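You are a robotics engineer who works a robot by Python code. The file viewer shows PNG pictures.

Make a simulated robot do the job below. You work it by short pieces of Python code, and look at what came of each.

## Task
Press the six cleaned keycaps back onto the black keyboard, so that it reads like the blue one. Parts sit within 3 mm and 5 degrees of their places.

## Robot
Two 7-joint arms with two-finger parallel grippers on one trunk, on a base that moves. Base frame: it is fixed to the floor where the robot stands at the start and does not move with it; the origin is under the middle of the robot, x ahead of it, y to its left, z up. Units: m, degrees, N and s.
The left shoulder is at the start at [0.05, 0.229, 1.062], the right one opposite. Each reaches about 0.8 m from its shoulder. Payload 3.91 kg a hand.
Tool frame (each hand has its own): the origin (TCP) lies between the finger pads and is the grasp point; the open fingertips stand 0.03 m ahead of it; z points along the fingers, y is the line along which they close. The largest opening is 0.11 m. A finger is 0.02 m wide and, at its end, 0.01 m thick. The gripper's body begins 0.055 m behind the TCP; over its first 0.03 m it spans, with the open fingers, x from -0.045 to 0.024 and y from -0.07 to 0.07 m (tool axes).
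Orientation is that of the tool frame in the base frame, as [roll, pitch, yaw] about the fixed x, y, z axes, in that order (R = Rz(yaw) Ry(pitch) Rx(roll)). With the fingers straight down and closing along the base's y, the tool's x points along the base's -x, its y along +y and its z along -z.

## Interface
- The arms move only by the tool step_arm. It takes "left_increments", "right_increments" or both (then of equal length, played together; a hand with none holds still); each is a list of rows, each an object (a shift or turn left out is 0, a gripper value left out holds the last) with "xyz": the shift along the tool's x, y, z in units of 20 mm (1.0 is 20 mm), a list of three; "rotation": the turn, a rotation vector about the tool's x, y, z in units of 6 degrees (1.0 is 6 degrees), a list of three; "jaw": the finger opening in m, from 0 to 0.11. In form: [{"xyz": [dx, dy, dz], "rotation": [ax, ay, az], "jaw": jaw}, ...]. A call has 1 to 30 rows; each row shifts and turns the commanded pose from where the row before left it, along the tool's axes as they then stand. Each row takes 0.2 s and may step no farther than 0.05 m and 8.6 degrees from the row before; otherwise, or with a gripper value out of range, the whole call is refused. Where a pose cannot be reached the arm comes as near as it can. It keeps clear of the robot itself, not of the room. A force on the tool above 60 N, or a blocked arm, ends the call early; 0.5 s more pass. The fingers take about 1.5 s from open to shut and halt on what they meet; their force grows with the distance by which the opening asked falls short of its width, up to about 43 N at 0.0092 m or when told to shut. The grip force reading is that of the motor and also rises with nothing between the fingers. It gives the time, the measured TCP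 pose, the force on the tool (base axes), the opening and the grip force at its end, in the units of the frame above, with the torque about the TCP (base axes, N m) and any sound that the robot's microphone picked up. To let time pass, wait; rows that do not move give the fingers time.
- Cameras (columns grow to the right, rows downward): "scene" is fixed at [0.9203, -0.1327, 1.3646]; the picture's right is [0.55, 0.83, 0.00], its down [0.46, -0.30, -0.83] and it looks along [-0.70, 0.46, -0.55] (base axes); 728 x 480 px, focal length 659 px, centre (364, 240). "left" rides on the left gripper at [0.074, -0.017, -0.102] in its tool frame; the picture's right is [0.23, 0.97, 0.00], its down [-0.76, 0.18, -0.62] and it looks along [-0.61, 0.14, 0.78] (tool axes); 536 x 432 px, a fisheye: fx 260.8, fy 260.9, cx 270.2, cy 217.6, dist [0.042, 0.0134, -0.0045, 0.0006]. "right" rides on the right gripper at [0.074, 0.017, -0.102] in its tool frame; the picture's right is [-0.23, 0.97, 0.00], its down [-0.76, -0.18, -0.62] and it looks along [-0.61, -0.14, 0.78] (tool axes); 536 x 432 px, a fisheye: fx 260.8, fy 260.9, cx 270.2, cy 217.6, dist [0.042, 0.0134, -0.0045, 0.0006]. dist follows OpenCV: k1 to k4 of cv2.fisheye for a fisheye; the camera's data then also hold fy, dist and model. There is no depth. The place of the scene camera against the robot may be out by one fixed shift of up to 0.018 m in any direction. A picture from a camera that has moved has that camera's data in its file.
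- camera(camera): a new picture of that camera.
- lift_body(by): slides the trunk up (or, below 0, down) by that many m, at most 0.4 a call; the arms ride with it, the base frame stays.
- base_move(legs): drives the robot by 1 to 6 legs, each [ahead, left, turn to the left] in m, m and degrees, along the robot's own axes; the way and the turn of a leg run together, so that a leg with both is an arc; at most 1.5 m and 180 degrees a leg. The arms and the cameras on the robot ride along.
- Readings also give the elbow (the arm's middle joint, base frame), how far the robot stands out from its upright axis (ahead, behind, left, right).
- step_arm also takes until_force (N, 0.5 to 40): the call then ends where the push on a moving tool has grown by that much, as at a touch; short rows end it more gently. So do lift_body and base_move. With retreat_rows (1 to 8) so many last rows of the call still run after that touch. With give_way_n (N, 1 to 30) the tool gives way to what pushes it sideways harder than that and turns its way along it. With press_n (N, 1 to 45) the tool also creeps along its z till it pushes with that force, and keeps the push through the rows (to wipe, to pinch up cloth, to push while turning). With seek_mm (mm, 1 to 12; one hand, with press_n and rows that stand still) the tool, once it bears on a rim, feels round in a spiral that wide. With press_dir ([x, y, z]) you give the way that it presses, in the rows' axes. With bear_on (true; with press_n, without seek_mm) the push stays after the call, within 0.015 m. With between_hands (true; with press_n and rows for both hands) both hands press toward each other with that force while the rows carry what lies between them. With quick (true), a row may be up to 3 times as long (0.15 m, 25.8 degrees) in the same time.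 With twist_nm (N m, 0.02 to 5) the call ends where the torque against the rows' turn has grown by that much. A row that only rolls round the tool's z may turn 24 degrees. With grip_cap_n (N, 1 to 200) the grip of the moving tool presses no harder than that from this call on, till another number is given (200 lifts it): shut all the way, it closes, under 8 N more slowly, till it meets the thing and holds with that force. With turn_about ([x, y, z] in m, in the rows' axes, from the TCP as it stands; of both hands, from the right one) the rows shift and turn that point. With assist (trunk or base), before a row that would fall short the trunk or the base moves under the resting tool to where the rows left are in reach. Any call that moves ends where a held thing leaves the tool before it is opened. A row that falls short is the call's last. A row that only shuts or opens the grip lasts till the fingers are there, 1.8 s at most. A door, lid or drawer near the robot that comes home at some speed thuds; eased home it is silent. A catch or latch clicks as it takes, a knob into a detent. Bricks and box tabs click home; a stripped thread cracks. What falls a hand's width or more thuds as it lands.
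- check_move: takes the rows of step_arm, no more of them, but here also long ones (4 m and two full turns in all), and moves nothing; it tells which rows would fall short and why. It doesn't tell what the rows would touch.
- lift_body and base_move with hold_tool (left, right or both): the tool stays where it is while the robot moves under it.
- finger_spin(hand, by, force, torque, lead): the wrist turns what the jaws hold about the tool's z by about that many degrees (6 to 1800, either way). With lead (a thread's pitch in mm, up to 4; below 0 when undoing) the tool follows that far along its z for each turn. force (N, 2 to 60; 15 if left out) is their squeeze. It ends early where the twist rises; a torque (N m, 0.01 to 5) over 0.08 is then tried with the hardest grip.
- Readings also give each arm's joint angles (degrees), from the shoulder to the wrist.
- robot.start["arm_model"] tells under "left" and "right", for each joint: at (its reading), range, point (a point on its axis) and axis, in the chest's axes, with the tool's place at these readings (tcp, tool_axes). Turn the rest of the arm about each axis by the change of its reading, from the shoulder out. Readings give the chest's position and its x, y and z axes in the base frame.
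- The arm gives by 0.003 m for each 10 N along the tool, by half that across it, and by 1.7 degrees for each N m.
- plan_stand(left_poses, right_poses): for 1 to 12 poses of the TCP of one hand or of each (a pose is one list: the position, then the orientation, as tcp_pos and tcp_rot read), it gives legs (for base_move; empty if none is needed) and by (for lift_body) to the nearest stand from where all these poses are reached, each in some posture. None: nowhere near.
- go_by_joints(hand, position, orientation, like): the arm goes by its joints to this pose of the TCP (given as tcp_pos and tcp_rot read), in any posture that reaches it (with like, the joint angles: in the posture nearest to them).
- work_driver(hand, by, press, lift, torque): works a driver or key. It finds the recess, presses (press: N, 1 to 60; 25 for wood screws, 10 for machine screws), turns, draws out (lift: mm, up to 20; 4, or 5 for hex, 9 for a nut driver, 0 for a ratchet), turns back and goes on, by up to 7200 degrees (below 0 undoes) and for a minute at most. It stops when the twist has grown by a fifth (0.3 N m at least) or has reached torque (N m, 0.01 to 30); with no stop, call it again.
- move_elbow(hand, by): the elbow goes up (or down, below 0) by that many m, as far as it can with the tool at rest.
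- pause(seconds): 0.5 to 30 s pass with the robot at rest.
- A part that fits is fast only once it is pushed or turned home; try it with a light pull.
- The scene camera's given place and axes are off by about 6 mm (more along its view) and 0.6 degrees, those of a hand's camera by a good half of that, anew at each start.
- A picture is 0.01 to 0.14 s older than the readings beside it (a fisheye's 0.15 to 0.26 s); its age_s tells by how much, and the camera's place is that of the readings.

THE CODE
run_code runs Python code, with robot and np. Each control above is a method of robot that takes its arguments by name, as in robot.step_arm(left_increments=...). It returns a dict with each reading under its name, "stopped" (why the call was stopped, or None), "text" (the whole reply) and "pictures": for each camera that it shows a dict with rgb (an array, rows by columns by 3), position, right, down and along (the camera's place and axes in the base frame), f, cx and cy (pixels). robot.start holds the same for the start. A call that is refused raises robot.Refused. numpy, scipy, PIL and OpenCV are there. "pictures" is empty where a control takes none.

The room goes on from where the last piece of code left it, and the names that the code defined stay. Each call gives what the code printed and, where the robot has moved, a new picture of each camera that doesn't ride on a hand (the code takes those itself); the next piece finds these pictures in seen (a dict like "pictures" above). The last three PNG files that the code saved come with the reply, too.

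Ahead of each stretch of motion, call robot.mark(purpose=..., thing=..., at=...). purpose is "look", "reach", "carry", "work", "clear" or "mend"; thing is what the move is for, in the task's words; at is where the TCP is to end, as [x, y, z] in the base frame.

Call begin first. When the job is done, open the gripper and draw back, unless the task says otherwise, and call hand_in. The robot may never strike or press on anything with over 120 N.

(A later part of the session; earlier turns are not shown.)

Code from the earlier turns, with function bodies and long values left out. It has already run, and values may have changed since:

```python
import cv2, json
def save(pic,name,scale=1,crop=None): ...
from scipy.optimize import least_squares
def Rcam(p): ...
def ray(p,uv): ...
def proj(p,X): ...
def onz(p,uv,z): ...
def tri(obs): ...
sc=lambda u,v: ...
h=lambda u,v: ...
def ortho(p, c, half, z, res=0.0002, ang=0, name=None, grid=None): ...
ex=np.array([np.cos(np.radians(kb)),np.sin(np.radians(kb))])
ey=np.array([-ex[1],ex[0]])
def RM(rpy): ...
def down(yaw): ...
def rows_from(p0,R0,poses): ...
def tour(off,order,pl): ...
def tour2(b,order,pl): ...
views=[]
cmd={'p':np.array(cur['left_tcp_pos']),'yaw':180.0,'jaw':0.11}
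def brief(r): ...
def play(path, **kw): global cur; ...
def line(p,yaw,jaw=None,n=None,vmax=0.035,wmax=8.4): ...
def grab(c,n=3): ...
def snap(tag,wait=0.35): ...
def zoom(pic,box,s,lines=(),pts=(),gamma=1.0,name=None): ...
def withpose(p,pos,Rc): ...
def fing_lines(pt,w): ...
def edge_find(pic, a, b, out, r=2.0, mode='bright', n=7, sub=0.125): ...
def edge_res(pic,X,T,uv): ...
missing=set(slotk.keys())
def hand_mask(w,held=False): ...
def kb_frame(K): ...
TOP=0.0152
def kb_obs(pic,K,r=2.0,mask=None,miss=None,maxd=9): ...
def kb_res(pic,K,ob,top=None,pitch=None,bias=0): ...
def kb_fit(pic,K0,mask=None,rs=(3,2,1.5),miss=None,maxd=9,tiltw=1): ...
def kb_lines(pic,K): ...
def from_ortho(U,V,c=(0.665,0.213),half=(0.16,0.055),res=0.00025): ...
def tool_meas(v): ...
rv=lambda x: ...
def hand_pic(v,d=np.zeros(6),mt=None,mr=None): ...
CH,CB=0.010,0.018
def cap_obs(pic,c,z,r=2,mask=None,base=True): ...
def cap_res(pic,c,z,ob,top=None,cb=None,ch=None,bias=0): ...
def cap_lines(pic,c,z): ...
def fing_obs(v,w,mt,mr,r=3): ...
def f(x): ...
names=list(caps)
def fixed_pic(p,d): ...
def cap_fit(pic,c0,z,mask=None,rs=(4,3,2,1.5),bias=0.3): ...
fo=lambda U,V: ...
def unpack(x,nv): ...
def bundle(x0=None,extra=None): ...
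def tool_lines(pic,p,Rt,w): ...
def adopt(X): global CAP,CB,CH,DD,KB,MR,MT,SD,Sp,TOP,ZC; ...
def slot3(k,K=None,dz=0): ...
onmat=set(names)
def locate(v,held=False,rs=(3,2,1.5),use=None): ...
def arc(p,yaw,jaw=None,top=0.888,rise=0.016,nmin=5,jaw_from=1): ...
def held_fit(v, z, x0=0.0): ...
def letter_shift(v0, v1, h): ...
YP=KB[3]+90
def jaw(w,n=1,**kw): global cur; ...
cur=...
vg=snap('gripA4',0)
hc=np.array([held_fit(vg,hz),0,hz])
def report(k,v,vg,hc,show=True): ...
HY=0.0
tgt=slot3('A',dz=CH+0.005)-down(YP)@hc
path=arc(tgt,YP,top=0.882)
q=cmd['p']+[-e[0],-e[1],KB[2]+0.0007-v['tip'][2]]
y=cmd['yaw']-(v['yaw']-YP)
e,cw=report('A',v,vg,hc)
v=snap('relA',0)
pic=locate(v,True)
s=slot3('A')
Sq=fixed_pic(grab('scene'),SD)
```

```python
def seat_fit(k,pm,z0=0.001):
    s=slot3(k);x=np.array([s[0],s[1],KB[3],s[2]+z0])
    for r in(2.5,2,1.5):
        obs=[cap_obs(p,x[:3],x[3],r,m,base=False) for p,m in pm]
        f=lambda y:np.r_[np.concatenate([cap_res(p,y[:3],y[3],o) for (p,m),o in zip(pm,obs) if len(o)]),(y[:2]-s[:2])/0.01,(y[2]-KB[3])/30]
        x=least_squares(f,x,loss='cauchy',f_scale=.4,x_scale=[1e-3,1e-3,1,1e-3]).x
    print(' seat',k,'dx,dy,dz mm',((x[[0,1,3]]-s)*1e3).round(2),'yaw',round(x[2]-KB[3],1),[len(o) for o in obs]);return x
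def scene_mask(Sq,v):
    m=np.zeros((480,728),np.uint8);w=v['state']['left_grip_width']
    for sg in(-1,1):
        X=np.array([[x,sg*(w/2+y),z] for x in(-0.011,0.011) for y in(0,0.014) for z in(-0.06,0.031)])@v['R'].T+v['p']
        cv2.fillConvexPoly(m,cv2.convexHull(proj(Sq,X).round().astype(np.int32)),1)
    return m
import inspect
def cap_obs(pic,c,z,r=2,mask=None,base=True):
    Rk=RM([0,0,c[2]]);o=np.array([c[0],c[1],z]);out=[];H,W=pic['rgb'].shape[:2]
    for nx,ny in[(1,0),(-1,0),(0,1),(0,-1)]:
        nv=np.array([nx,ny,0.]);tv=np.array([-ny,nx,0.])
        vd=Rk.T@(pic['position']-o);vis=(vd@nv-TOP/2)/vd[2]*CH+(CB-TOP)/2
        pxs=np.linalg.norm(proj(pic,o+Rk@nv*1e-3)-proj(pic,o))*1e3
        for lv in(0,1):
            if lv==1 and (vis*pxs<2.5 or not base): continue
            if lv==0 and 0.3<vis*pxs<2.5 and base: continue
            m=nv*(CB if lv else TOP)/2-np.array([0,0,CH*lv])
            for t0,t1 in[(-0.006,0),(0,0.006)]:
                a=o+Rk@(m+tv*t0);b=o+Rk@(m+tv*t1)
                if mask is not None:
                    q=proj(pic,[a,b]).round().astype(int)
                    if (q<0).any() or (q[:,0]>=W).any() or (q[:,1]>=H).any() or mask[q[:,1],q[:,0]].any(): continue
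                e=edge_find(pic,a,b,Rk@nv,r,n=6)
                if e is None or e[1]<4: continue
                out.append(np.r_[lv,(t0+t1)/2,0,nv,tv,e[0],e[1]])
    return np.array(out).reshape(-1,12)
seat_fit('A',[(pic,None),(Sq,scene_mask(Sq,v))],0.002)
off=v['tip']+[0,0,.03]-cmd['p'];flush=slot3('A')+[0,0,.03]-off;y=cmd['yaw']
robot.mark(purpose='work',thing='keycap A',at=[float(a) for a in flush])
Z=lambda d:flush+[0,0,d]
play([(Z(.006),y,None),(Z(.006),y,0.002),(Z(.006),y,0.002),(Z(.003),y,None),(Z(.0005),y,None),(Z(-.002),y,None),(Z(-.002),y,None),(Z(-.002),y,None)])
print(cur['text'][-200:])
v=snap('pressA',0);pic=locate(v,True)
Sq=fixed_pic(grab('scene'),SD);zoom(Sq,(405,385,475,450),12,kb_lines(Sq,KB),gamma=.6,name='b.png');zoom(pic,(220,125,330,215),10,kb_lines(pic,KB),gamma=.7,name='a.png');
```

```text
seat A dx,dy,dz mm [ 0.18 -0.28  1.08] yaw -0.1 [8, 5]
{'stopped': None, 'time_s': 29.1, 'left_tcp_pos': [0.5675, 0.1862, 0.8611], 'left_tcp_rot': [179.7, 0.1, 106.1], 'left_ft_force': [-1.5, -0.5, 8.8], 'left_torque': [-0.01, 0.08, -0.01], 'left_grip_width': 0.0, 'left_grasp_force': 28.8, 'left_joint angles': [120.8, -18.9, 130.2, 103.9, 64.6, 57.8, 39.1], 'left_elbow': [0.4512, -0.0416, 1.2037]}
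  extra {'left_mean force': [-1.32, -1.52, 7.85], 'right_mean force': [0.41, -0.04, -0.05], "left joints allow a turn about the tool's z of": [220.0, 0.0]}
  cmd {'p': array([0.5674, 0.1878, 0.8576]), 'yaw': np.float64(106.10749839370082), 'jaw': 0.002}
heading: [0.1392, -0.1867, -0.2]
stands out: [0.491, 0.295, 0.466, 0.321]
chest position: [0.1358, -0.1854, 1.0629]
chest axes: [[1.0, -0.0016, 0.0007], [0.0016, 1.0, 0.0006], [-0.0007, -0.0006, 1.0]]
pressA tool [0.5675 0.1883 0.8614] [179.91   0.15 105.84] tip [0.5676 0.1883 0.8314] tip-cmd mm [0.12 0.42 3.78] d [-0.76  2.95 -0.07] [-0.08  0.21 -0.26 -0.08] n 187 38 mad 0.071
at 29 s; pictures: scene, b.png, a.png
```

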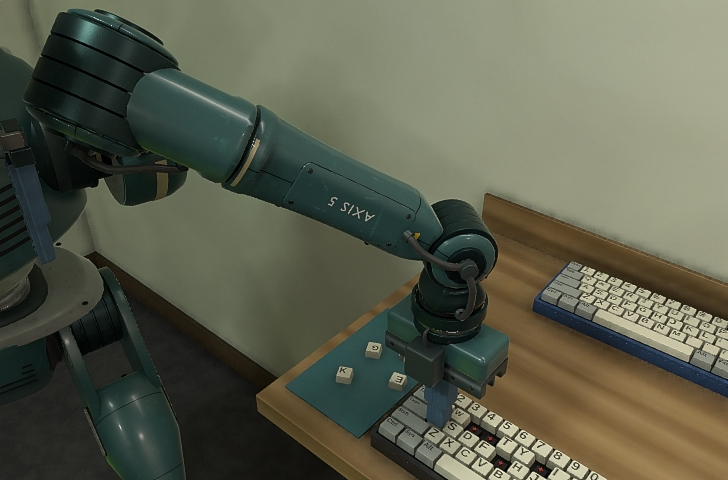

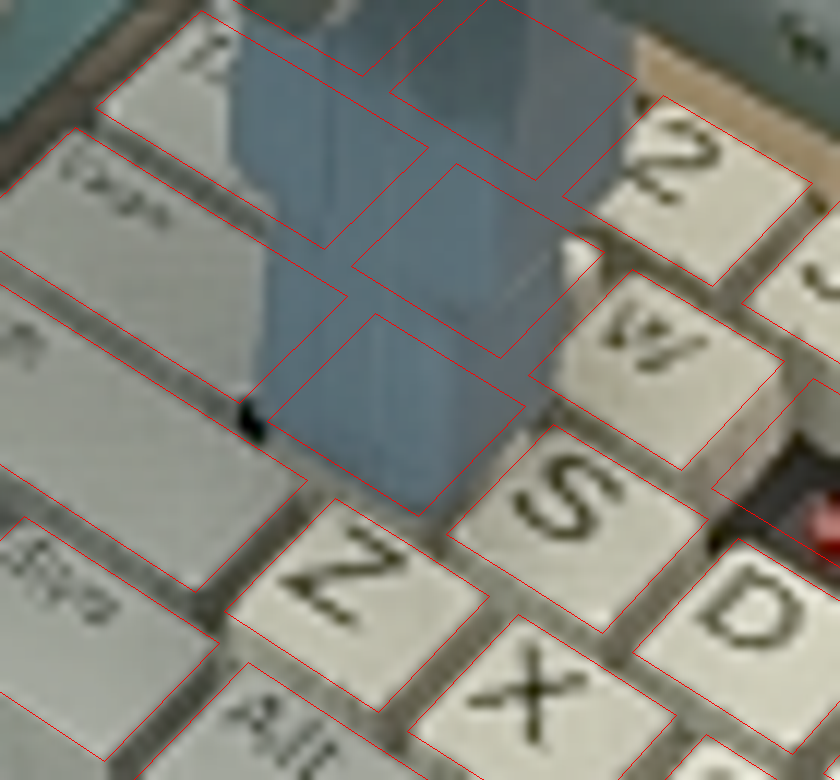

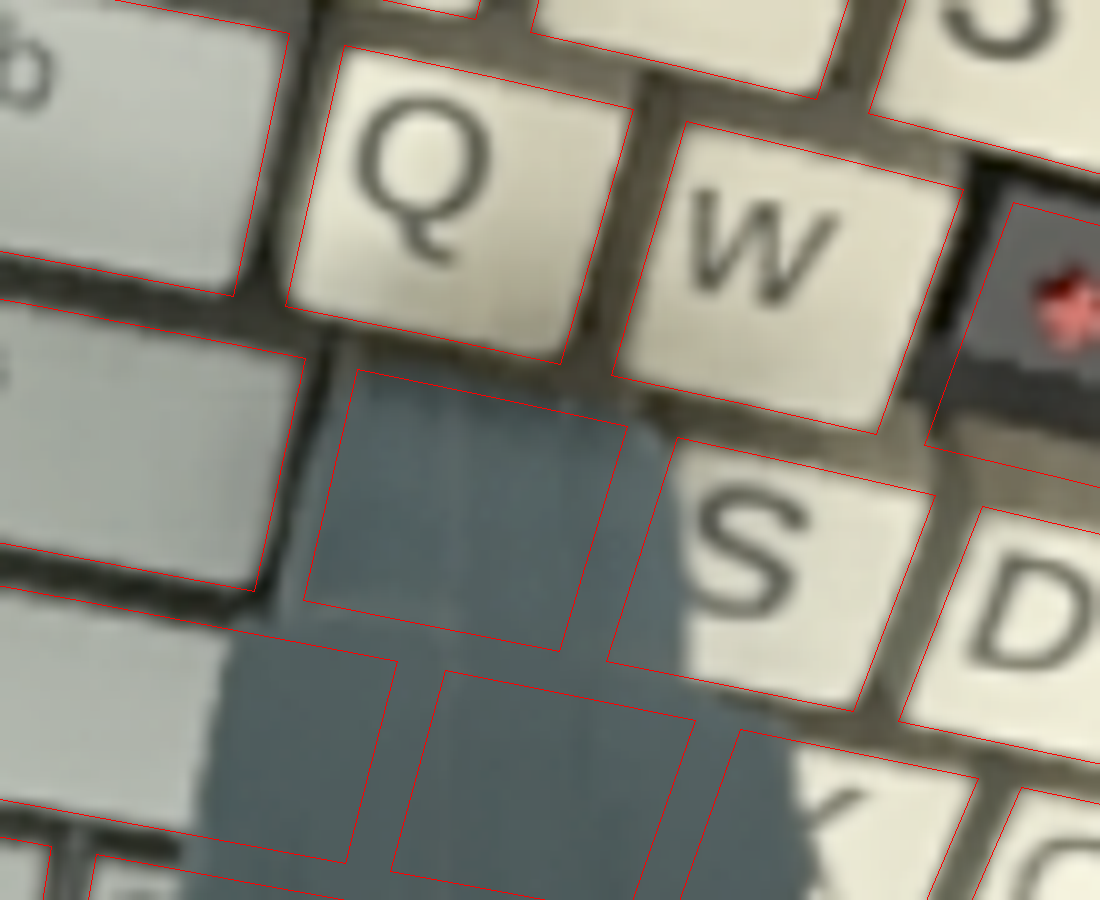

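```python
play([(Z(-.0035),y,None),(Z(-.005),y,None),(Z(-.005),y,None),(Z(-.005),y,None)])
print(cur['text'][-200:])
v=snap('pressA',0);pic=locate(v,True)
zoom(pic,(220,125,330,215),10,kb_lines(pic,KB),gamma=.7,name='a.png');
```

```text
{'stopped': None, 'time_s': 30.0, 'left_tcp_pos': [0.5679, 0.1867, 0.8611], 'left_tcp_rot': [179.6, 0.0, 106.1], 'left_ft_force': [-2.3, -1.5, 13.0], 'left_torque': [-0.02, 0.06, -0.03], 'left_grip_width': 0.0, 'left_grasp_force': 29.2, 'left_joint angles': [120.7, -18.9, 130.3, 104.0, 64.8, 57.6, 38.9], 'left_elbow': [0.4512, -0.0416, 1.2037]}
  extra {'left_mean force': [-1.76, -1.46, 12.06], 'right_mean force': [0.14, 0.07, 0.36], "left joints allow a turn about the tool's z of": [220.0, 0.0], 'heard': 'snap'}
  cmd {'p': array([0.5674, 0.1878, 0.8546]), 'yaw': np.float64(106.10749839370082), 'jaw': 0.002}
0.1392, -0.1867, -0.2]
stands out: [0.491, 0.295, 0.466, 0.321]
chest position: [0.1356, -0.1856, 1.0629]
chest axes: [[1.0, -0.0016, 0.001], [0.0016, 1.0, 0.0009], [-0.001, -0.0009, 1.0]]
heard: snap
pressA tool [0.5672 0.1882 0.8604] [179.88   0.11 105.86] tip [0.5672 0.1882 0.8304] tip-cmd mm [-0.19  0.33  5.79] d [-0.27  1.22 -0.25] [-0.16  0.23 -0.26 -0.07] n 188 39 mad 0.079
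at 30 s; pictures: scene, a.png
```

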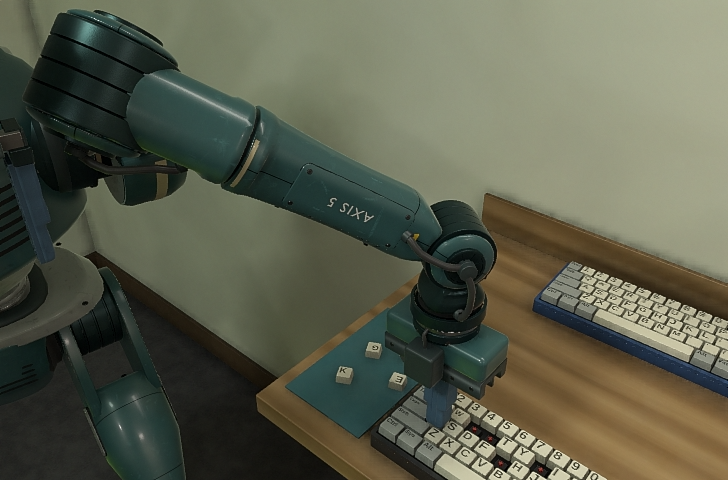

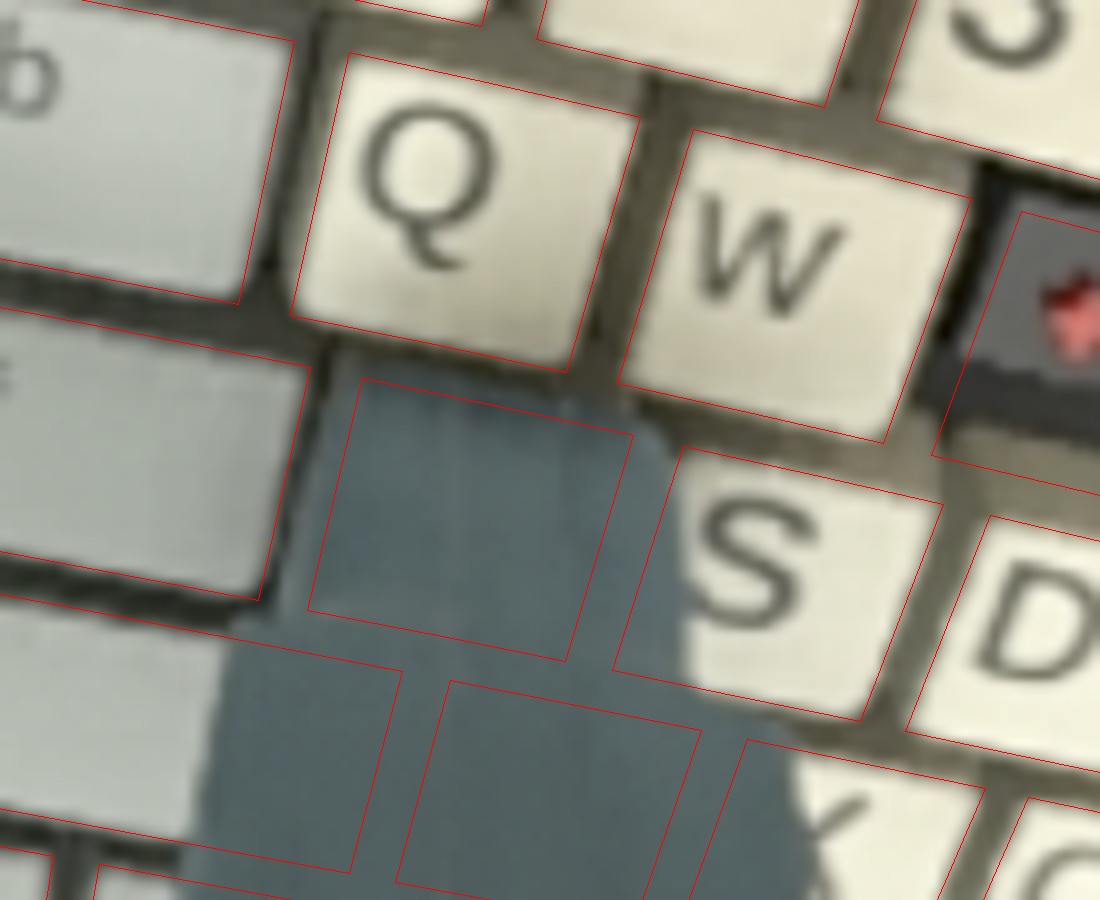

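```python
missing.discard('A')
def check(path):
    r=robot.check_move(left_increments=rows_from(cmd['p'],down(cmd['yaw']),[(q[0],down(q[1]),q[2]) for q in path]))
    if not r['text'].startswith('every'): raise Exception(r['text'])
OFFM=np.array([0,0.0003,0.])
def reach(k,dy):
    global v,pic
    c=CAP[k];g=np.array([c[0],c[1],0.8317])-OFFM;yg=c[2]+dy+0.3
    robot.mark(purpose='reach',thing='keycap '+k,at=[float(a) for a in g])
    path=arc(g+[0,0,0.022],yg,0.027,top=0.882,rise=0.02)+[(g+[0,0,0.009],yg,None),(g+[0,0,0.002],yg,None)]+[(g,yg,None)]*2
    check(path);play(path)
    v=snap('at'+k,0);pic=locate(v,use=onmat-{k})
    cc=cap_fit(pic,CAP[k],ZC,rs=(3,2,1.5),bias=0);print(cc[::2]);ct=v['R'].T@(np.r_[cc[0][:2],ZC]-v['p']);print('cap in tool',ct)
    zoom(pic,(220,130,330,220),8,cap_lines(pic,CAP[k],ZC),gamma=.7,name='a.png')
    Sq=fixed_pic(grab('scene'),SD);zoom(Sq,(365,370,615,480),5,name='b.png')
    for kk in names:
        if kk not in missing and kk!='K': seat_fit(kk,[(Sq,None)],0)
    return ct
reach('U',90)
```

```text
{'stopped': None, 'time_s': 32.2, 'left_tcp_pos': [0.4496, 0.2352, 0.8333], 'left_tcp_rot': [-179.9, 0.0, 75.7], 'left_ft_force': [-1.6, -0.6, 0.9], 'left_torque': [-0.04, 0.0, -0.01], 'left_grip_width': 0.027, 'left_grasp_force': 0.0, 'left_joint angles': [129.0, -4.0, 134.0, 122.6, 66.4, 39.9, -15.6], 'left_elbow': [0.434, 0.0371, 1.2486]}
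  extra {"left joints allow a turn about the tool's z of": [190.0, -190.0]}
  cmd {'p': array([0.45  , 0.2361, 0.8317]), 'yaw': np.float64(75.45816193861124), 'jaw': 0.027}
atU tool [0.4491 0.2357 0.8318] [-179.68   -0.05   75.48] tip [0.4489 0.2358 0.8018] tip-cmd mm [-1.07 -0.3   0.14] d [-1.03  0.82 -1.99] [ 0.11  0.2  -0.18 -0.06] n 73 12 mad 0.052
(array([  0.45  ,   0.2365, -15.0185]), 0.31)
cap in tool [0.001  0.0008 0.0206]
 seat A dx,dy,dz mm [-0.2   0.15 -0.27] yaw -0.2 [8]
at 32 s; pictures: scene, a.png, b.png
```

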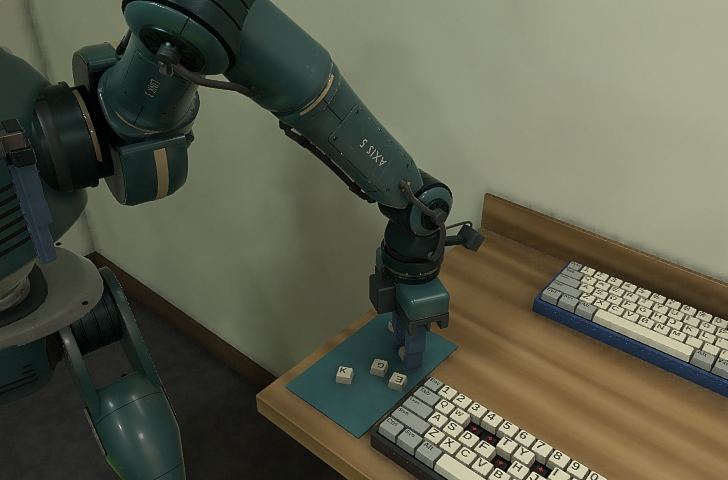

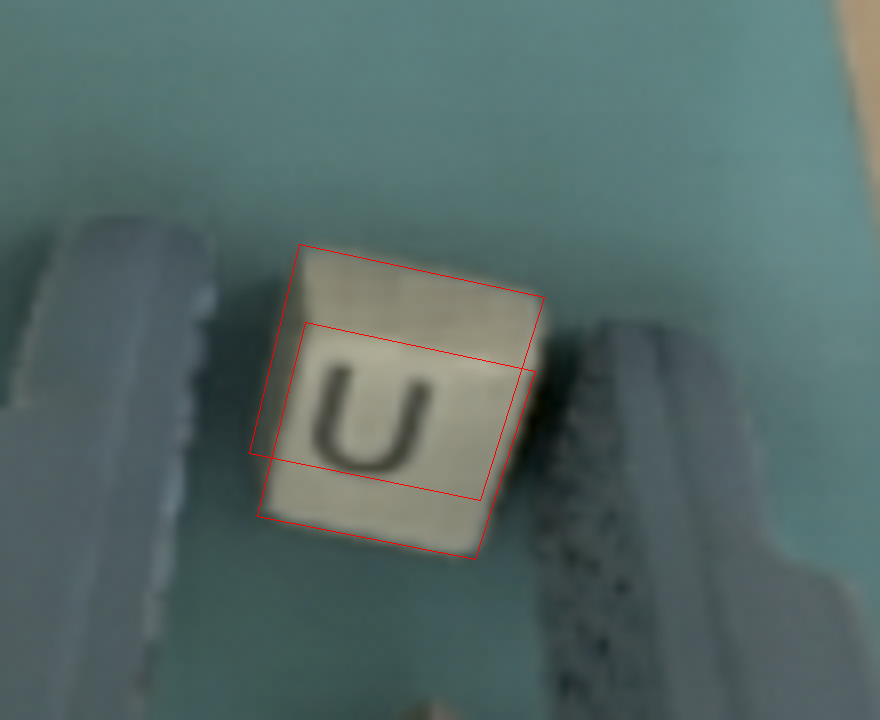

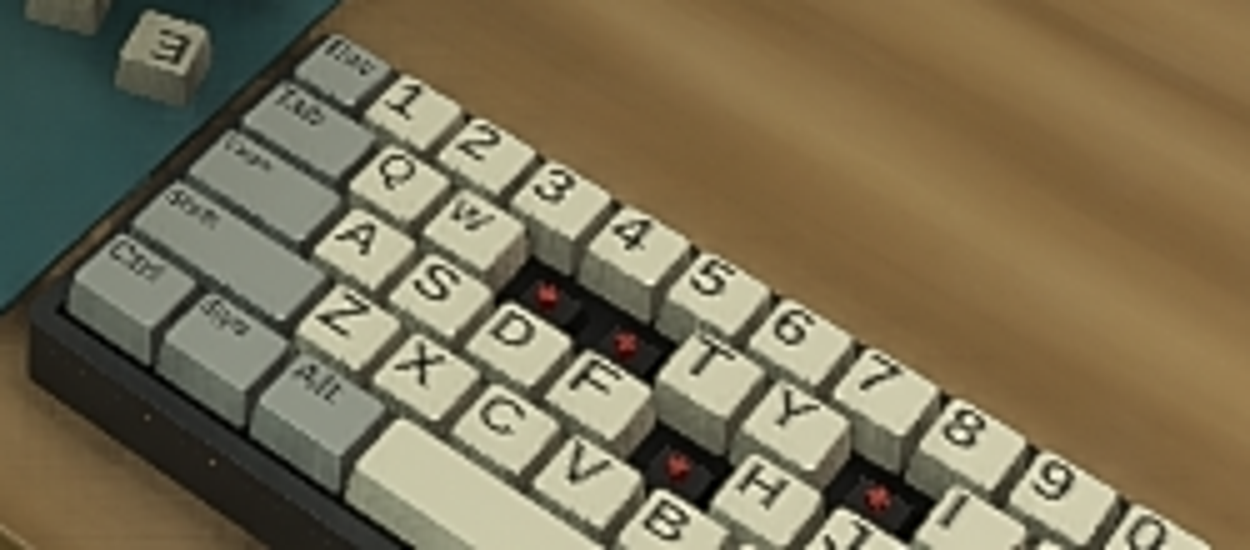

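```python
print(cur['text'])
Sq=fixed_pic(grab('scene'),SD)
zoom(Sq,(320,305,460,400),8,sum([cap_lines(Sq,CAP[k],ZC) for k in onmat],[]),gamma=.7,name='a.png')
zoom(pic,(0,0,536,330),2,sum([cap_lines(pic,CAP[k],ZC) for k in onmat],[]),gamma=.7,name='b.png')
ortho(Sq,(0.44,0.21),0.09,ZC,name='c.png');
sv=dict(cmd);cmd.update(p=np.array([0.5674,0.1878,0.8546]),yaw=106.1)
for q in arc(sv['p']+[0,0,0.022],75.4,0.027,top=0.882,rise=0.02): print(q)
cmd.update(sv)
```

```text
time_s: 32.2
left_tcp_pos: [0.4496, 0.2352, 0.8333]
left_tcp_rot: [-179.9, 0.0, 75.7]
left_ft_force: [-1.6, -0.6, 0.9]
left_torque: [-0.04, 0.0, -0.01]
left_grip_width: 0.027
left_grasp_force: 0.0
left_joint angles: [129.0, -4.0, 134.0, 122.6, 66.4, 39.9, -15.6]
left_elbow: [0.434, 0.0371, 1.2486]
right_tcp_pos: [0.4895, -0.1743, 1.1398]
right_tcp_rot: [-179.9, 0.0, 179.9]
right_ft_force: [-0.5, 0.3, 0.3]
right_torque: [0.01, -0.01, 0.02]
right_grip_width: 0.1099
right_grasp_force: 0.0
right_joint angles: [113.8, 8.4, -67.5, 87.2, -65.3, 115.1, -90.9]
right_elbow: [0.4685, -0.4407, 1.1961]
left joints allow a turn about the tool's z of: [190.0, -190.0]
trunk travel left (down, up): [-0.282, 0.221]
robot x, y, heading: [0.1392, -0.1867, -0.2]
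stands out: [0.405, 0.295, 0.522, 0.32]
chest position: [0.1357, -0.185, 1.0638]
chest axes: [[1.0, -0.0015, 0.0001], [0.0015, 1.0, 0.0001], [-0.0001, -0.0001, 1.0]]
(array([0.5674, 0.1878, 0.8746]), 106.1, None)
(array([0.5552, 0.1928, 0.8804]), 99.96, 0.027)
(array([0.5261, 0.2048, 0.882 ]), 93.82, 0.027)
(array([0.4913, 0.2191, 0.882 ]), 87.68, 0.027)
(array([0.4622, 0.2311, 0.8758]), 81.54, 0.027)
(array([0.45  , 0.2361, 0.8537]), 75.4, 0.027)
at 32 s; pictures: a.png, b.png, c.png
```

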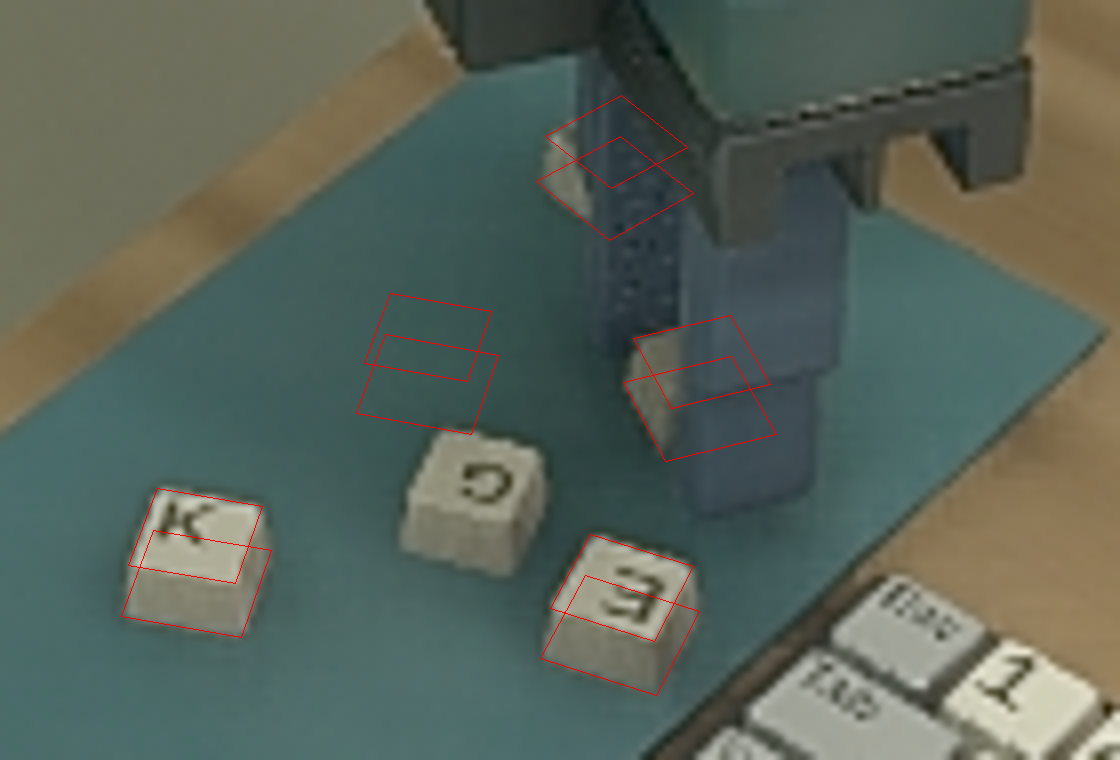

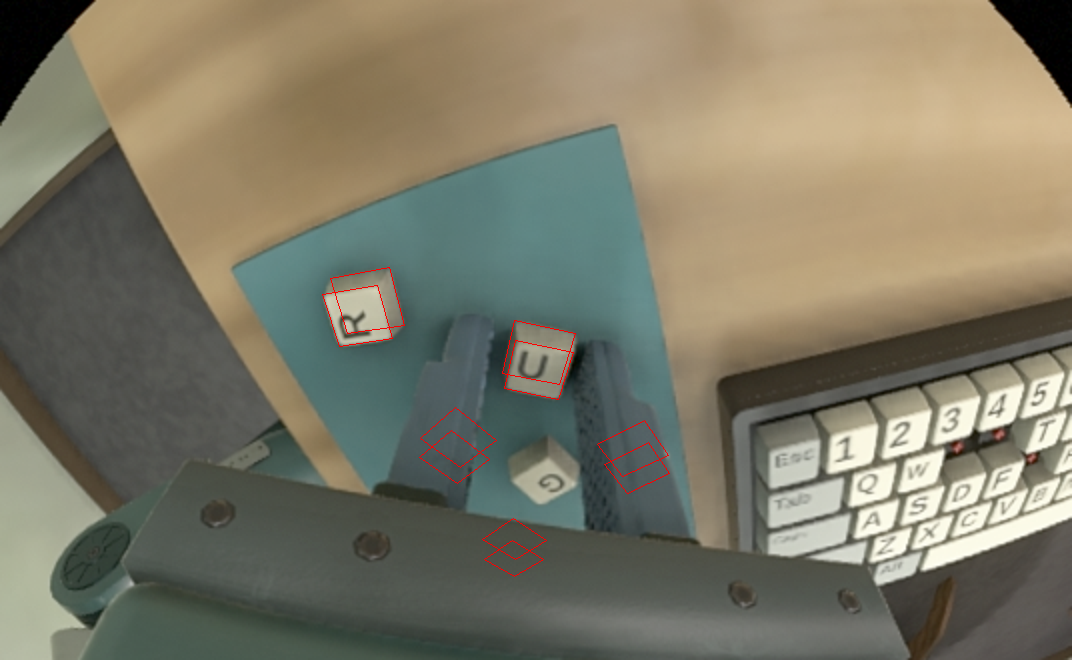

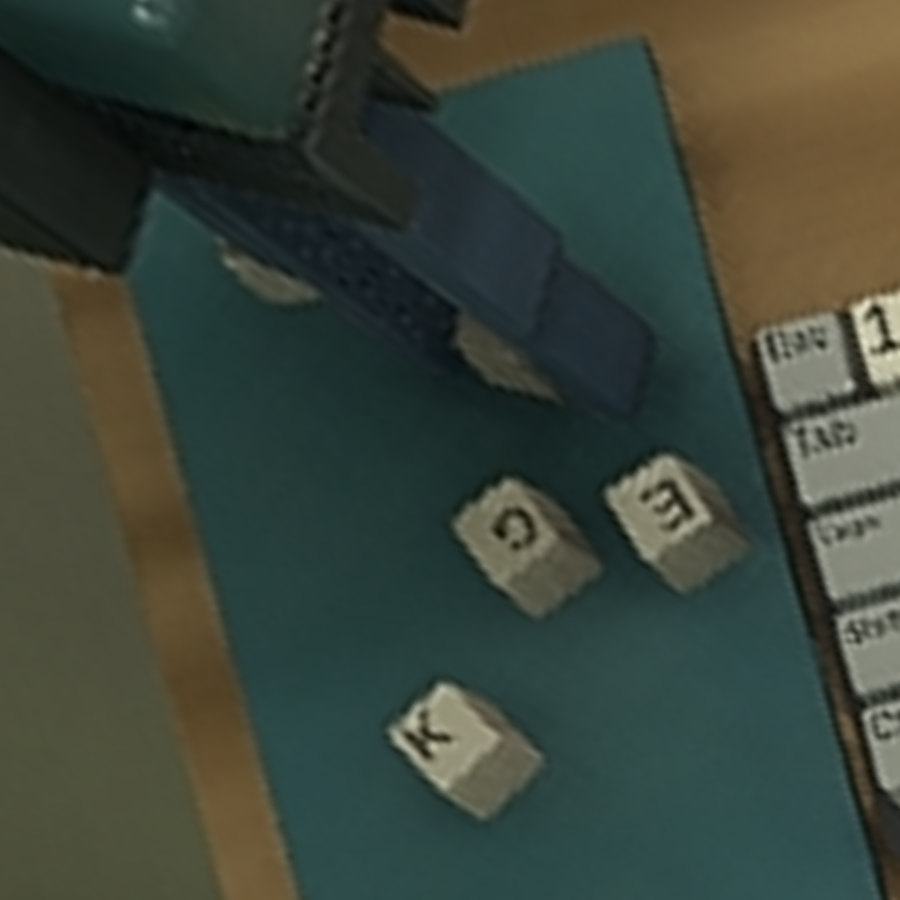

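```python
c1=cap_fit(Sq,[0.451,0.194,-143],ZC,rs=(3,2,1.5),bias=0);c2=cap_fit(pic,c1[0],ZC,hand_mask(0.027),rs=(2,1.5),bias=0);print(c1[::2],c2[::2]);CAP['G']=c1[0]
OFFK=np.array([-0.0005,0.0002,0.])
def survey():
    Sq=fixed_pic(grab('scene'),SD);v=views[-1];mk=scene_mask(Sq,v) if 'p' in v else None
    for k in sorted(onmat):
        c,ob,e_=cap_fit(Sq,CAP[k],ZC,mk,rs=(2,1.5),bias=0);print('  scene',k,((c-CAP[k])*[1e3,1e3,1]).round(1),len(ob),e_)
    K_,ob,i_=kb_fit(Sq,KB,rs=(2,1.5),tiltw=20);print('  scene kb',((K_-KB)[:4]*[1e3,1e3,1e3,1]).round(2),i_)
    return Sq
def grip_carry(k,yp):
    global vg,hc,v,e,cw,YP,Sq
    jaw(0.014,2)
    assert 0.0176<cur['left_grip_width']<0.0185
    onmat.discard(k)
    vg=snap('grip'+k,0);locate(vg,True)
    hz=vg['p'][2]-ZC;hc=np.array([held_fit(vg,hz),0,hz]);print(hc)
    assert hz<0.0215
    YP=KB[3]+yp
    tgt=slot3(k,dz=CH+0.006)-down(YP)@hc-OFFK
    robot.mark(purpose='carry',thing='keycap '+k,at=[float(tgt[0]),float(tgt[1]),0.861])
    path=[(cmd['p']+[0,0,0.004],cmd['yaw'],None)]+arc(tgt,YP+0.3,top=0.884,rise=0.018);path+=[path[-1]]*2
    check(path);play(path)
    v=snap('hov'+k,0)
    if not cur['stopped']:
        e,cw=report(k,v,vg,hc);Sq=survey()
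grip_carry('U',90)
```

```text
(array([   0.4508,    0.1939, -143.7632]), 0.09) (array([   0.4509,    0.1935, -144.8084]), 0.27)
{'stopped': None, 'time_s': 32.9, 'left_tcp_pos': [0.4506, 0.2364, 0.8329], 'left_tcp_rot': [-180.0, -0.1, 75.7], 'left_ft_force': [0.4, -0.4, 2.8], 'left_torque': [-0.01, -0.06, 0.02], 'left_grip_width': 0.0175, 'left_grasp_force': 16.0, 'left_joint angles': [129.0, -4.1, 134.1, 122.5, 66.5, 39.9, -15.5], 'left_elbow': [0.4363, 0.0349, 1.2473]}
  extra {'left_mean force': [1.06, -0.35, 2.05], 'right_mean force': [-0.24, 0.02, -0.02], "left joints allow a turn about the tool's z of": [190.0, -190.0]}
Traceback (most recent call last):
  File "code34", line 26, in <module>
    grip_carry('U',90)
    ~~~~~~~~~~^^^^^^^^
  File "code34", line 13, in grip_carry
    assert 0.0176<cur['left_grip_width']<0.0185
           ^^^^^^^^^^^^^^^^^^^^^^^^^^^^^^^^^^^^
AssertionError
at 33 s; pictures: scene
```

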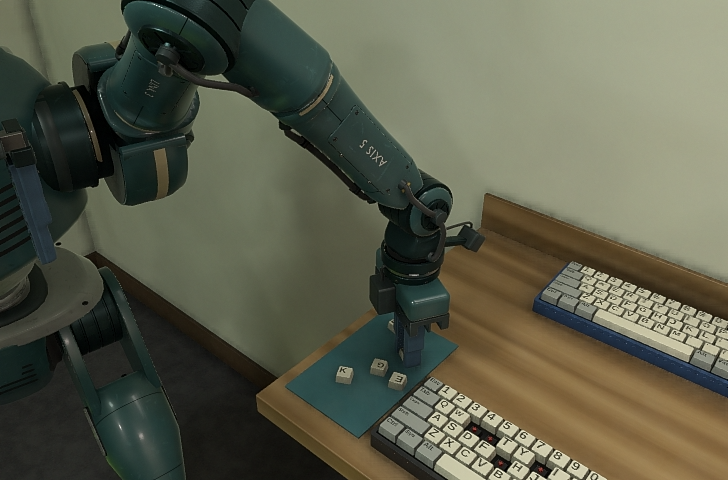

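```python
def grip_carry(k,yp,close=True):
    global vg,hc,v,e,cw,YP,Sq
    if close: jaw(0.014,2)
    assert 0.0172<cur['left_grip_width']<0.0187
    onmat.discard(k)
    vg=snap('grip'+k,0);locate(vg,True)
    hz=vg['p'][2]-ZC;hc=np.array([held_fit(vg,hz),0,hz]);print(hc)
    assert hz<0.0215
    YP=KB[3]+yp
    tgt=slot3(k,dz=CH+0.006)-down(YP)@hc-OFFK
    robot.mark(purpose='carry',thing='keycap '+k,at=[float(tgt[0]),float(tgt[1]),0.861])
    path=[(cmd['p']+[0,0,0.004],cmd['yaw'],None)]+arc(tgt,YP+0.3,top=0.884,rise=0.018);path+=[path[-1]]*2
    check(path);play(path)
    v=snap('hov'+k,0)
    if not cur['stopped']:
        e,cw=report(k,v,vg,hc);Sq=survey()
grip_carry('U',90,False)
```

```text
gripU tool [0.4511 0.2353 0.8315] [-179.87   -0.12   75.49] tip [0.4511 0.2354 0.8015] tip-cmd mm [ 1.09 -0.69 -0.25] d [ 0.5  -0.25 -1.48] [ 0.05  0.1  -0.14 -0.08] n 77 13 mad 0.067
 held x mm front [1.19 1.05 1.08] rear [1.31 1.3  1.07]
[0.0011 0.     0.0203]
{'stopped': None, 'time_s': 35.5, 'left_tcp_pos': [0.6676, 0.2356, 0.8675], 'left_tcp_rot': [180.0, -0.1, 105.9], 'left_ft_force': [-0.6, -0.2, -0.1], 'left_torque': [0.0, -0.01, 0.01], 'left_grip_width': 0.0175, 'left_grasp_force': 15.5, 'left_joint angles': [110.0, -7.1, 124.6, 71.6, 58.9, 68.4, 53.8], 'left_elbow': [0.482, 0.0195, 1.1576]}
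  extra {'left_mean force': [0.53, -0.35, -0.42], 'right_mean force': [-0.42, -0.34, 0.13], "left joints allow a turn about the tool's z of": [230.0, -120.0]}
  cmd {'p': array([0.6679, 0.2347, 0.8657]), 'yaw': np.float64(105.89586595929043), 'jaw': 0.014}
hovU tool [0.6683 0.2351 0.866 ] [-179.89   -0.03  105.71] tip [0.6683 0.2351 0.836 ] tip-cmd mm [0.34 0.43 0.29] d [ 0.09  0.37 -1.05] [-0.09  0.09 -0.25 -0.11] n 162 9 mad 0.064
 held x mm front [1.37 1.21 1.19] rear [1.28]
 letter shift mm 0.1 -0.1 0.95
 cap base - slot mm [0.81 0.33 6.29] yaw 0.11
  scene E [-0.4  0.3  0.1] 11 0.09
  scene G [-0.4  0.1  1. ] 12 0.1
  scene K [-0.2  0.2 -0.5] 12 0.09
  scene R [-0.4  0.3 -0.5] 12 0.1
  scene kb [ 0.06 -0.05  0.09 -0.02] {'n': 107, 'mad': 0.061, 'bias': np.float64(0.02)}
at 35 s; pictures: scene, a.png
```

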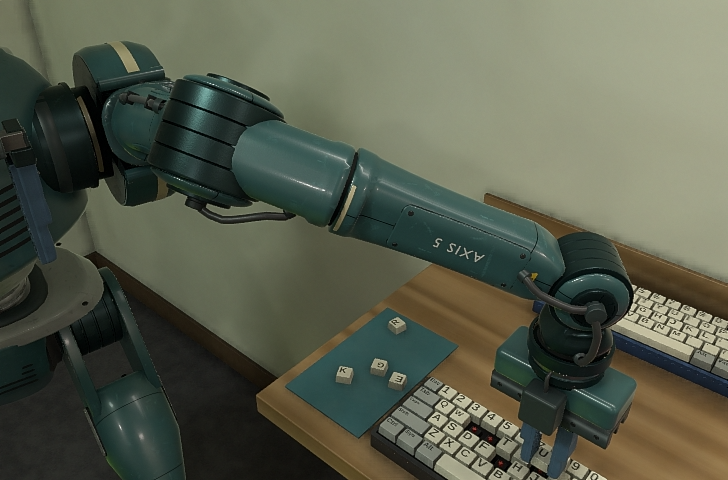

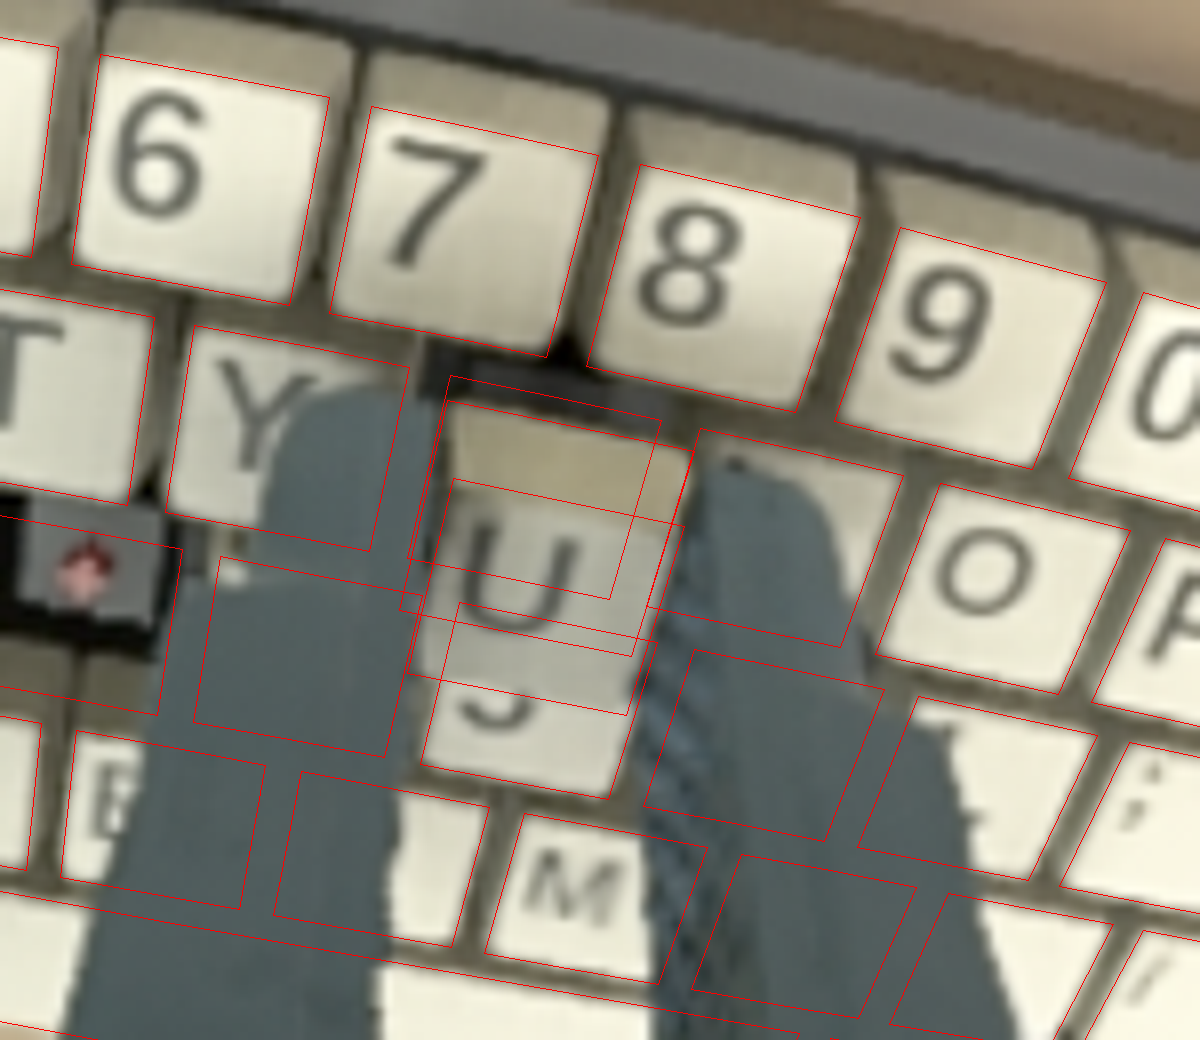

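```python
def lower(k):
    global v,e,cw
    q=cmd['p']+[-e[0],-e[1],KB[2]+0.0009-v['tip'][2]];y=cmd['yaw']-((v['yaw']-YP+180)%360-180)*0.7
    play([(q,y,None)]*3)
    v=snap('low'+k,0);e,cw=report(k,v,vg,hc)
    return max(abs(e[:2]@ex),abs(e[:2]@ey))<0.0006 and v['tip'][2]-KB[2]<0.0017
def release(k):
    global v,pic,Sq
    jaw(0.022,2)
    v=snap('rel'+k,0);pic=locate(v,True);Sq=fixed_pic(grab('scene'),SD)
    x=seat_fit(k,[(pic,None),(Sq,scene_mask(Sq,v))],0.0012)
    zoom(pic,(220,125,330,215),8,cap_lines(pic,x[:3],x[3])[:1],gamma=.7,name='b.png')
    return x
def press(k):
    global v,pic
    off=v['tip']+[0,0,.03]-cmd['p'];flush=slot3(k)+[0,0,.03]-off;y=cmd['yaw']
    robot.mark(purpose='work',thing='keycap '+k,at=[float(a) for a in flush])
    Z=lambda d:flush+[0,0,d]
    play([(Z(.005),y,None),(Z(.005),y,0.0),(Z(.0045),y,None),(Z(.002),y,None),(Z(-.0015),y,None),(Z(-.005),y,None),(Z(-.005),y,None),(Z(-.005),y,None)])
    v=snap('press'+k,0);pic=locate(v,True)
    zoom(pic,(220,125,330,215),6,kb_lines(pic,KB),gamma=.7,name='c.png')
if lower('U'): x=release('U')
```

```text
{'stopped': None, 'time_s': 36.1, 'left_tcp_pos': [0.668, 0.2324, 0.8611], 'left_tcp_rot': [180.0, -0.1, 105.8], 'left_ft_force': [-0.2, 0.6, -0.3], 'left_torque': [-0.02, 0.0, 0.01], 'left_grip_width': 0.0175, 'left_grasp_force': 15.6, 'left_joint angles': [109.5, -7.2, 124.9, 71.9, 59.3, 67.8, 53.5], 'left_elbow': [0.4834, 0.0194, 1.1561]}
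  extra {'left_mean force': [0.52, -0.48, 0.2], 'right_mean force': [0.11, -0.34, -0.07], "left joints allow a turn about the tool's z of": [230.0, -120.0]}
  cmd {'p': array([0.6671, 0.2343, 0.8604]), 'yaw': np.float64(105.81640800927914), 'jaw': 0.014}
lowU tool [0.6677 0.2345 0.8606] [-179.84   -0.07  105.67] tip [0.6676 0.2345 0.8306] tip-cmd mm [0.48 0.15 0.25] d [-0.74  1.64 -0.72] [-0.05  0.18 -0.21 -0.12] n 161 8 mad 0.081
 held x mm front [1.34 1.15 1.17] rear [1.93 1.78 0.3 ]
 letter shift mm 0.1 -0.1 0.95
 cap base - slot mm [ 0.14 -0.27  0.91] yaw 0.07
{'stopped': None, 'time_s': 36.9, 'left_tcp_pos': [0.668, 0.2323, 0.8611], 'left_tcp_rot': [180.0, -0.1, 105.8], 'left_ft_force': [-0.2, 0.4, -0.9], 'left_torque': [-0.02, 0.01, -0.01], 'left_grip_width': 0.0214, 'left_grasp_force': 0.0, 'left_joint angles': [109.5, -7.2, 124.9, 71.9, 59.3, 67.8, 53.5], 'left_elbow': [0.483, 0.0203, 1.1547]}
  extra {'left_mean force': [-0.15, 0.15, 0.11], 'right_mean force': [-0.24, -0.29, -0.23], "left joints allow a turn about the tool's z of": [230.0, -120.0]}
relU tool [0.6677 0.2343 0.8606] [-179.85   -0.08  105.66] tip [0.6676 0.2343 0.8306] tip-cmd mm [ 0.45 -0.03  0.24] d [-0.77  1.5  -0.72] [-0.04  0.16 -0.22 -0.12] n 155 7 mad 0.072
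 seat U dx,dy,dz mm [-0.11 -0.23  1.03] yaw -4.3 [8, 5]
at 37 s; pictures: scene, a.png, b.png
```

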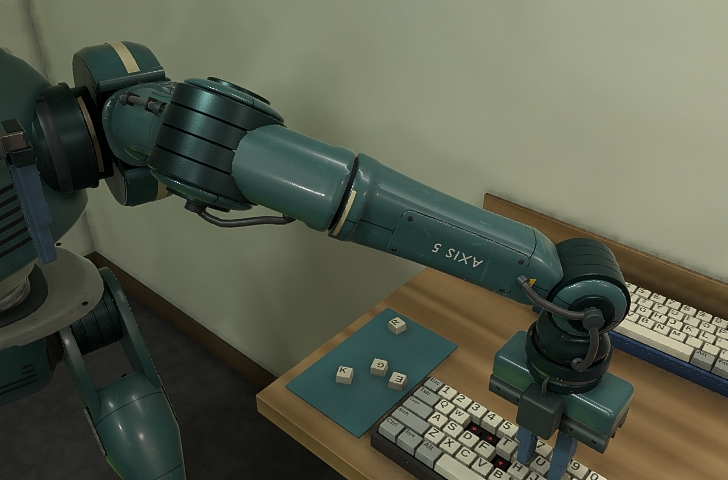

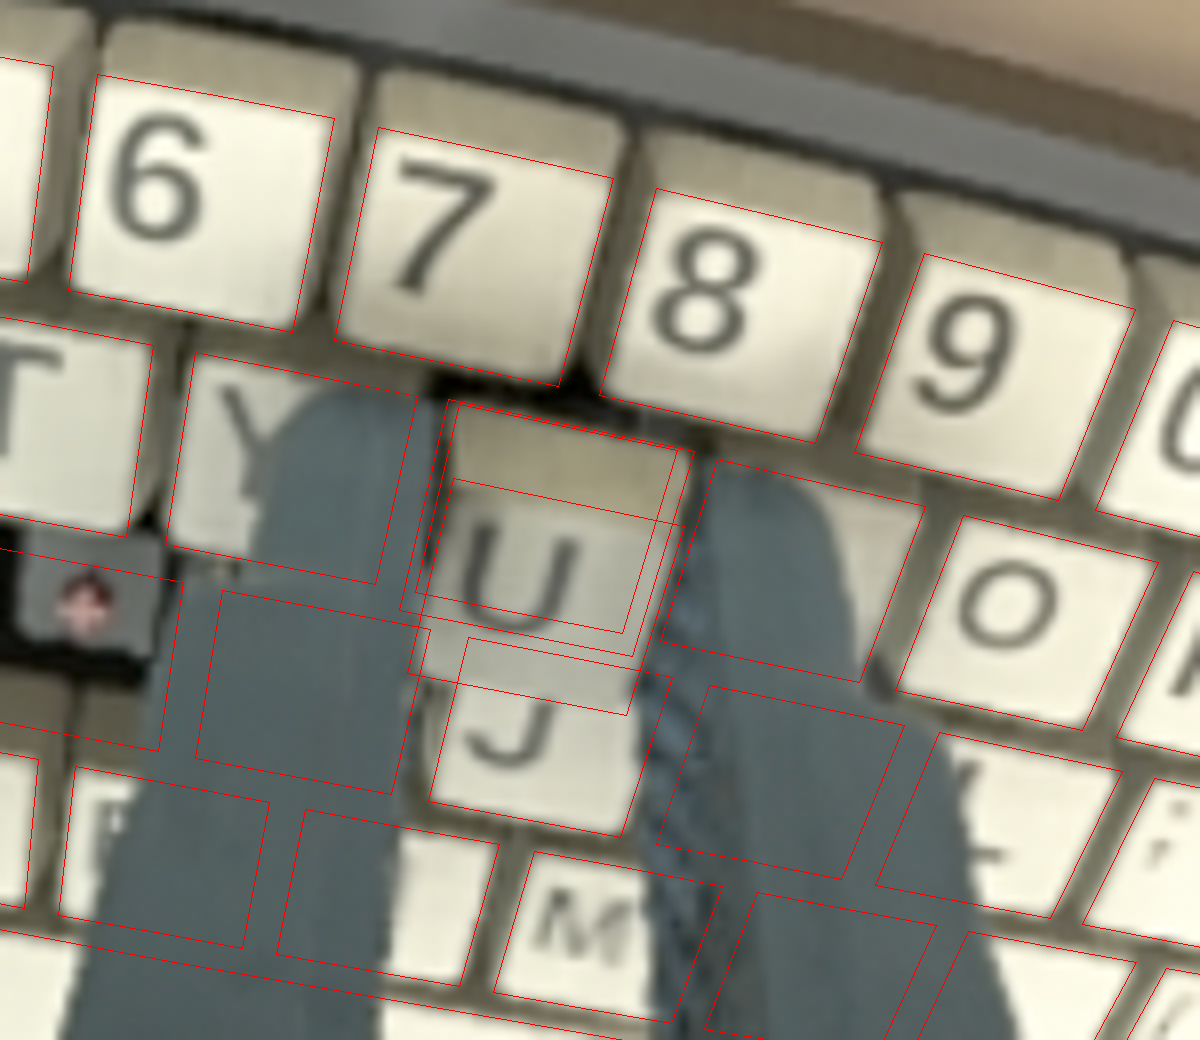

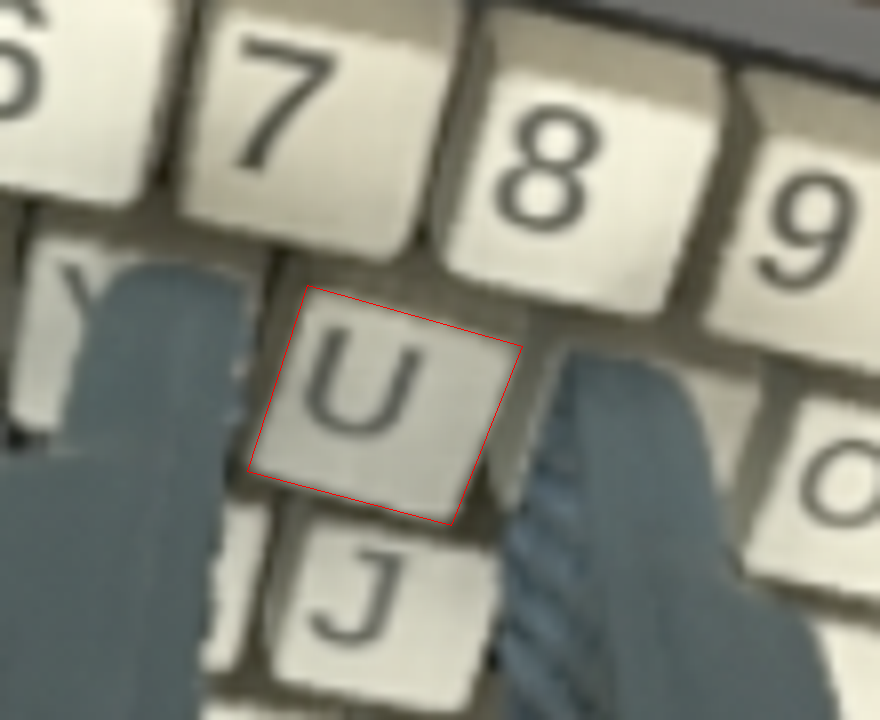

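```python
def press(k,tw=0):
    global v,pic
    off=v['tip']+[0,0,.03]-cmd['p'];flush=slot3(k)+[0,0,.03]-off;y=cmd['yaw']
    robot.mark(purpose='work',thing='keycap '+k,at=[float(a) for a in flush])
    Z=lambda d:flush+[0,0,d]
    path=[(Z(.005),y+tw/2,None),(Z(.005),y+tw,0.0),(Z(.0045),y+tw,None),(Z(.002),y+tw,None)]
    if tw: path+=[(Z(0),y+tw,None),(Z(-.0005),y,None)]
    path+=[(Z(-.0018),y,None),(Z(-.005),y,None),(Z(-.005),y,None),(Z(-.005),y,None)]
    play(path)
    v=snap('press'+k,0);pic=locate(v,True)
    zoom(pic,(220,125,330,215),6,kb_lines(pic,KB),gamma=.7,name='c.png')
press('U',-4.0)
```

```text
{'stopped': None, 'time_s': 39.0, 'left_tcp_pos': [0.6685, 0.2349, 0.8615], 'left_tcp_rot': [179.7, -0.1, 105.5], 'left_ft_force': [0.8, -1.3, 10.2], 'left_torque': [-0.03, 0.01, -0.03], 'left_grip_width': 0.0, 'left_grasp_force': 33.7, 'left_joint angles': [109.4, -7.0, 124.7, 72.1, 59.7, 67.6, 52.7], 'left_elbow': [0.484, 0.021, 1.1588]}
  extra {'left_mean force': [0.35, -0.94, 9.57], 'right_mean force': [-0.26, -0.23, 0.16], "left joints allow a turn about the tool's z of": [230.0, -120.0], 'heard': 'snap'}
  cmd {'p': array([0.6667, 0.236 , 0.8545]), 'yaw': np.float64(105.81640800927914), 'jaw': 0.0}
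pressU tool [0.6668 0.2364 0.8605] [179.82  -0.06 105.33] tip [0.6669 0.2364 0.8305] tip-cmd mm [0.17 0.42 6.04] d [-0.57  2.14 -1.04] [-0.03  0.11 -0.17 -0.1 ] n 165 7 mad 0.065
at 39 s; pictures: scene, c.png
```

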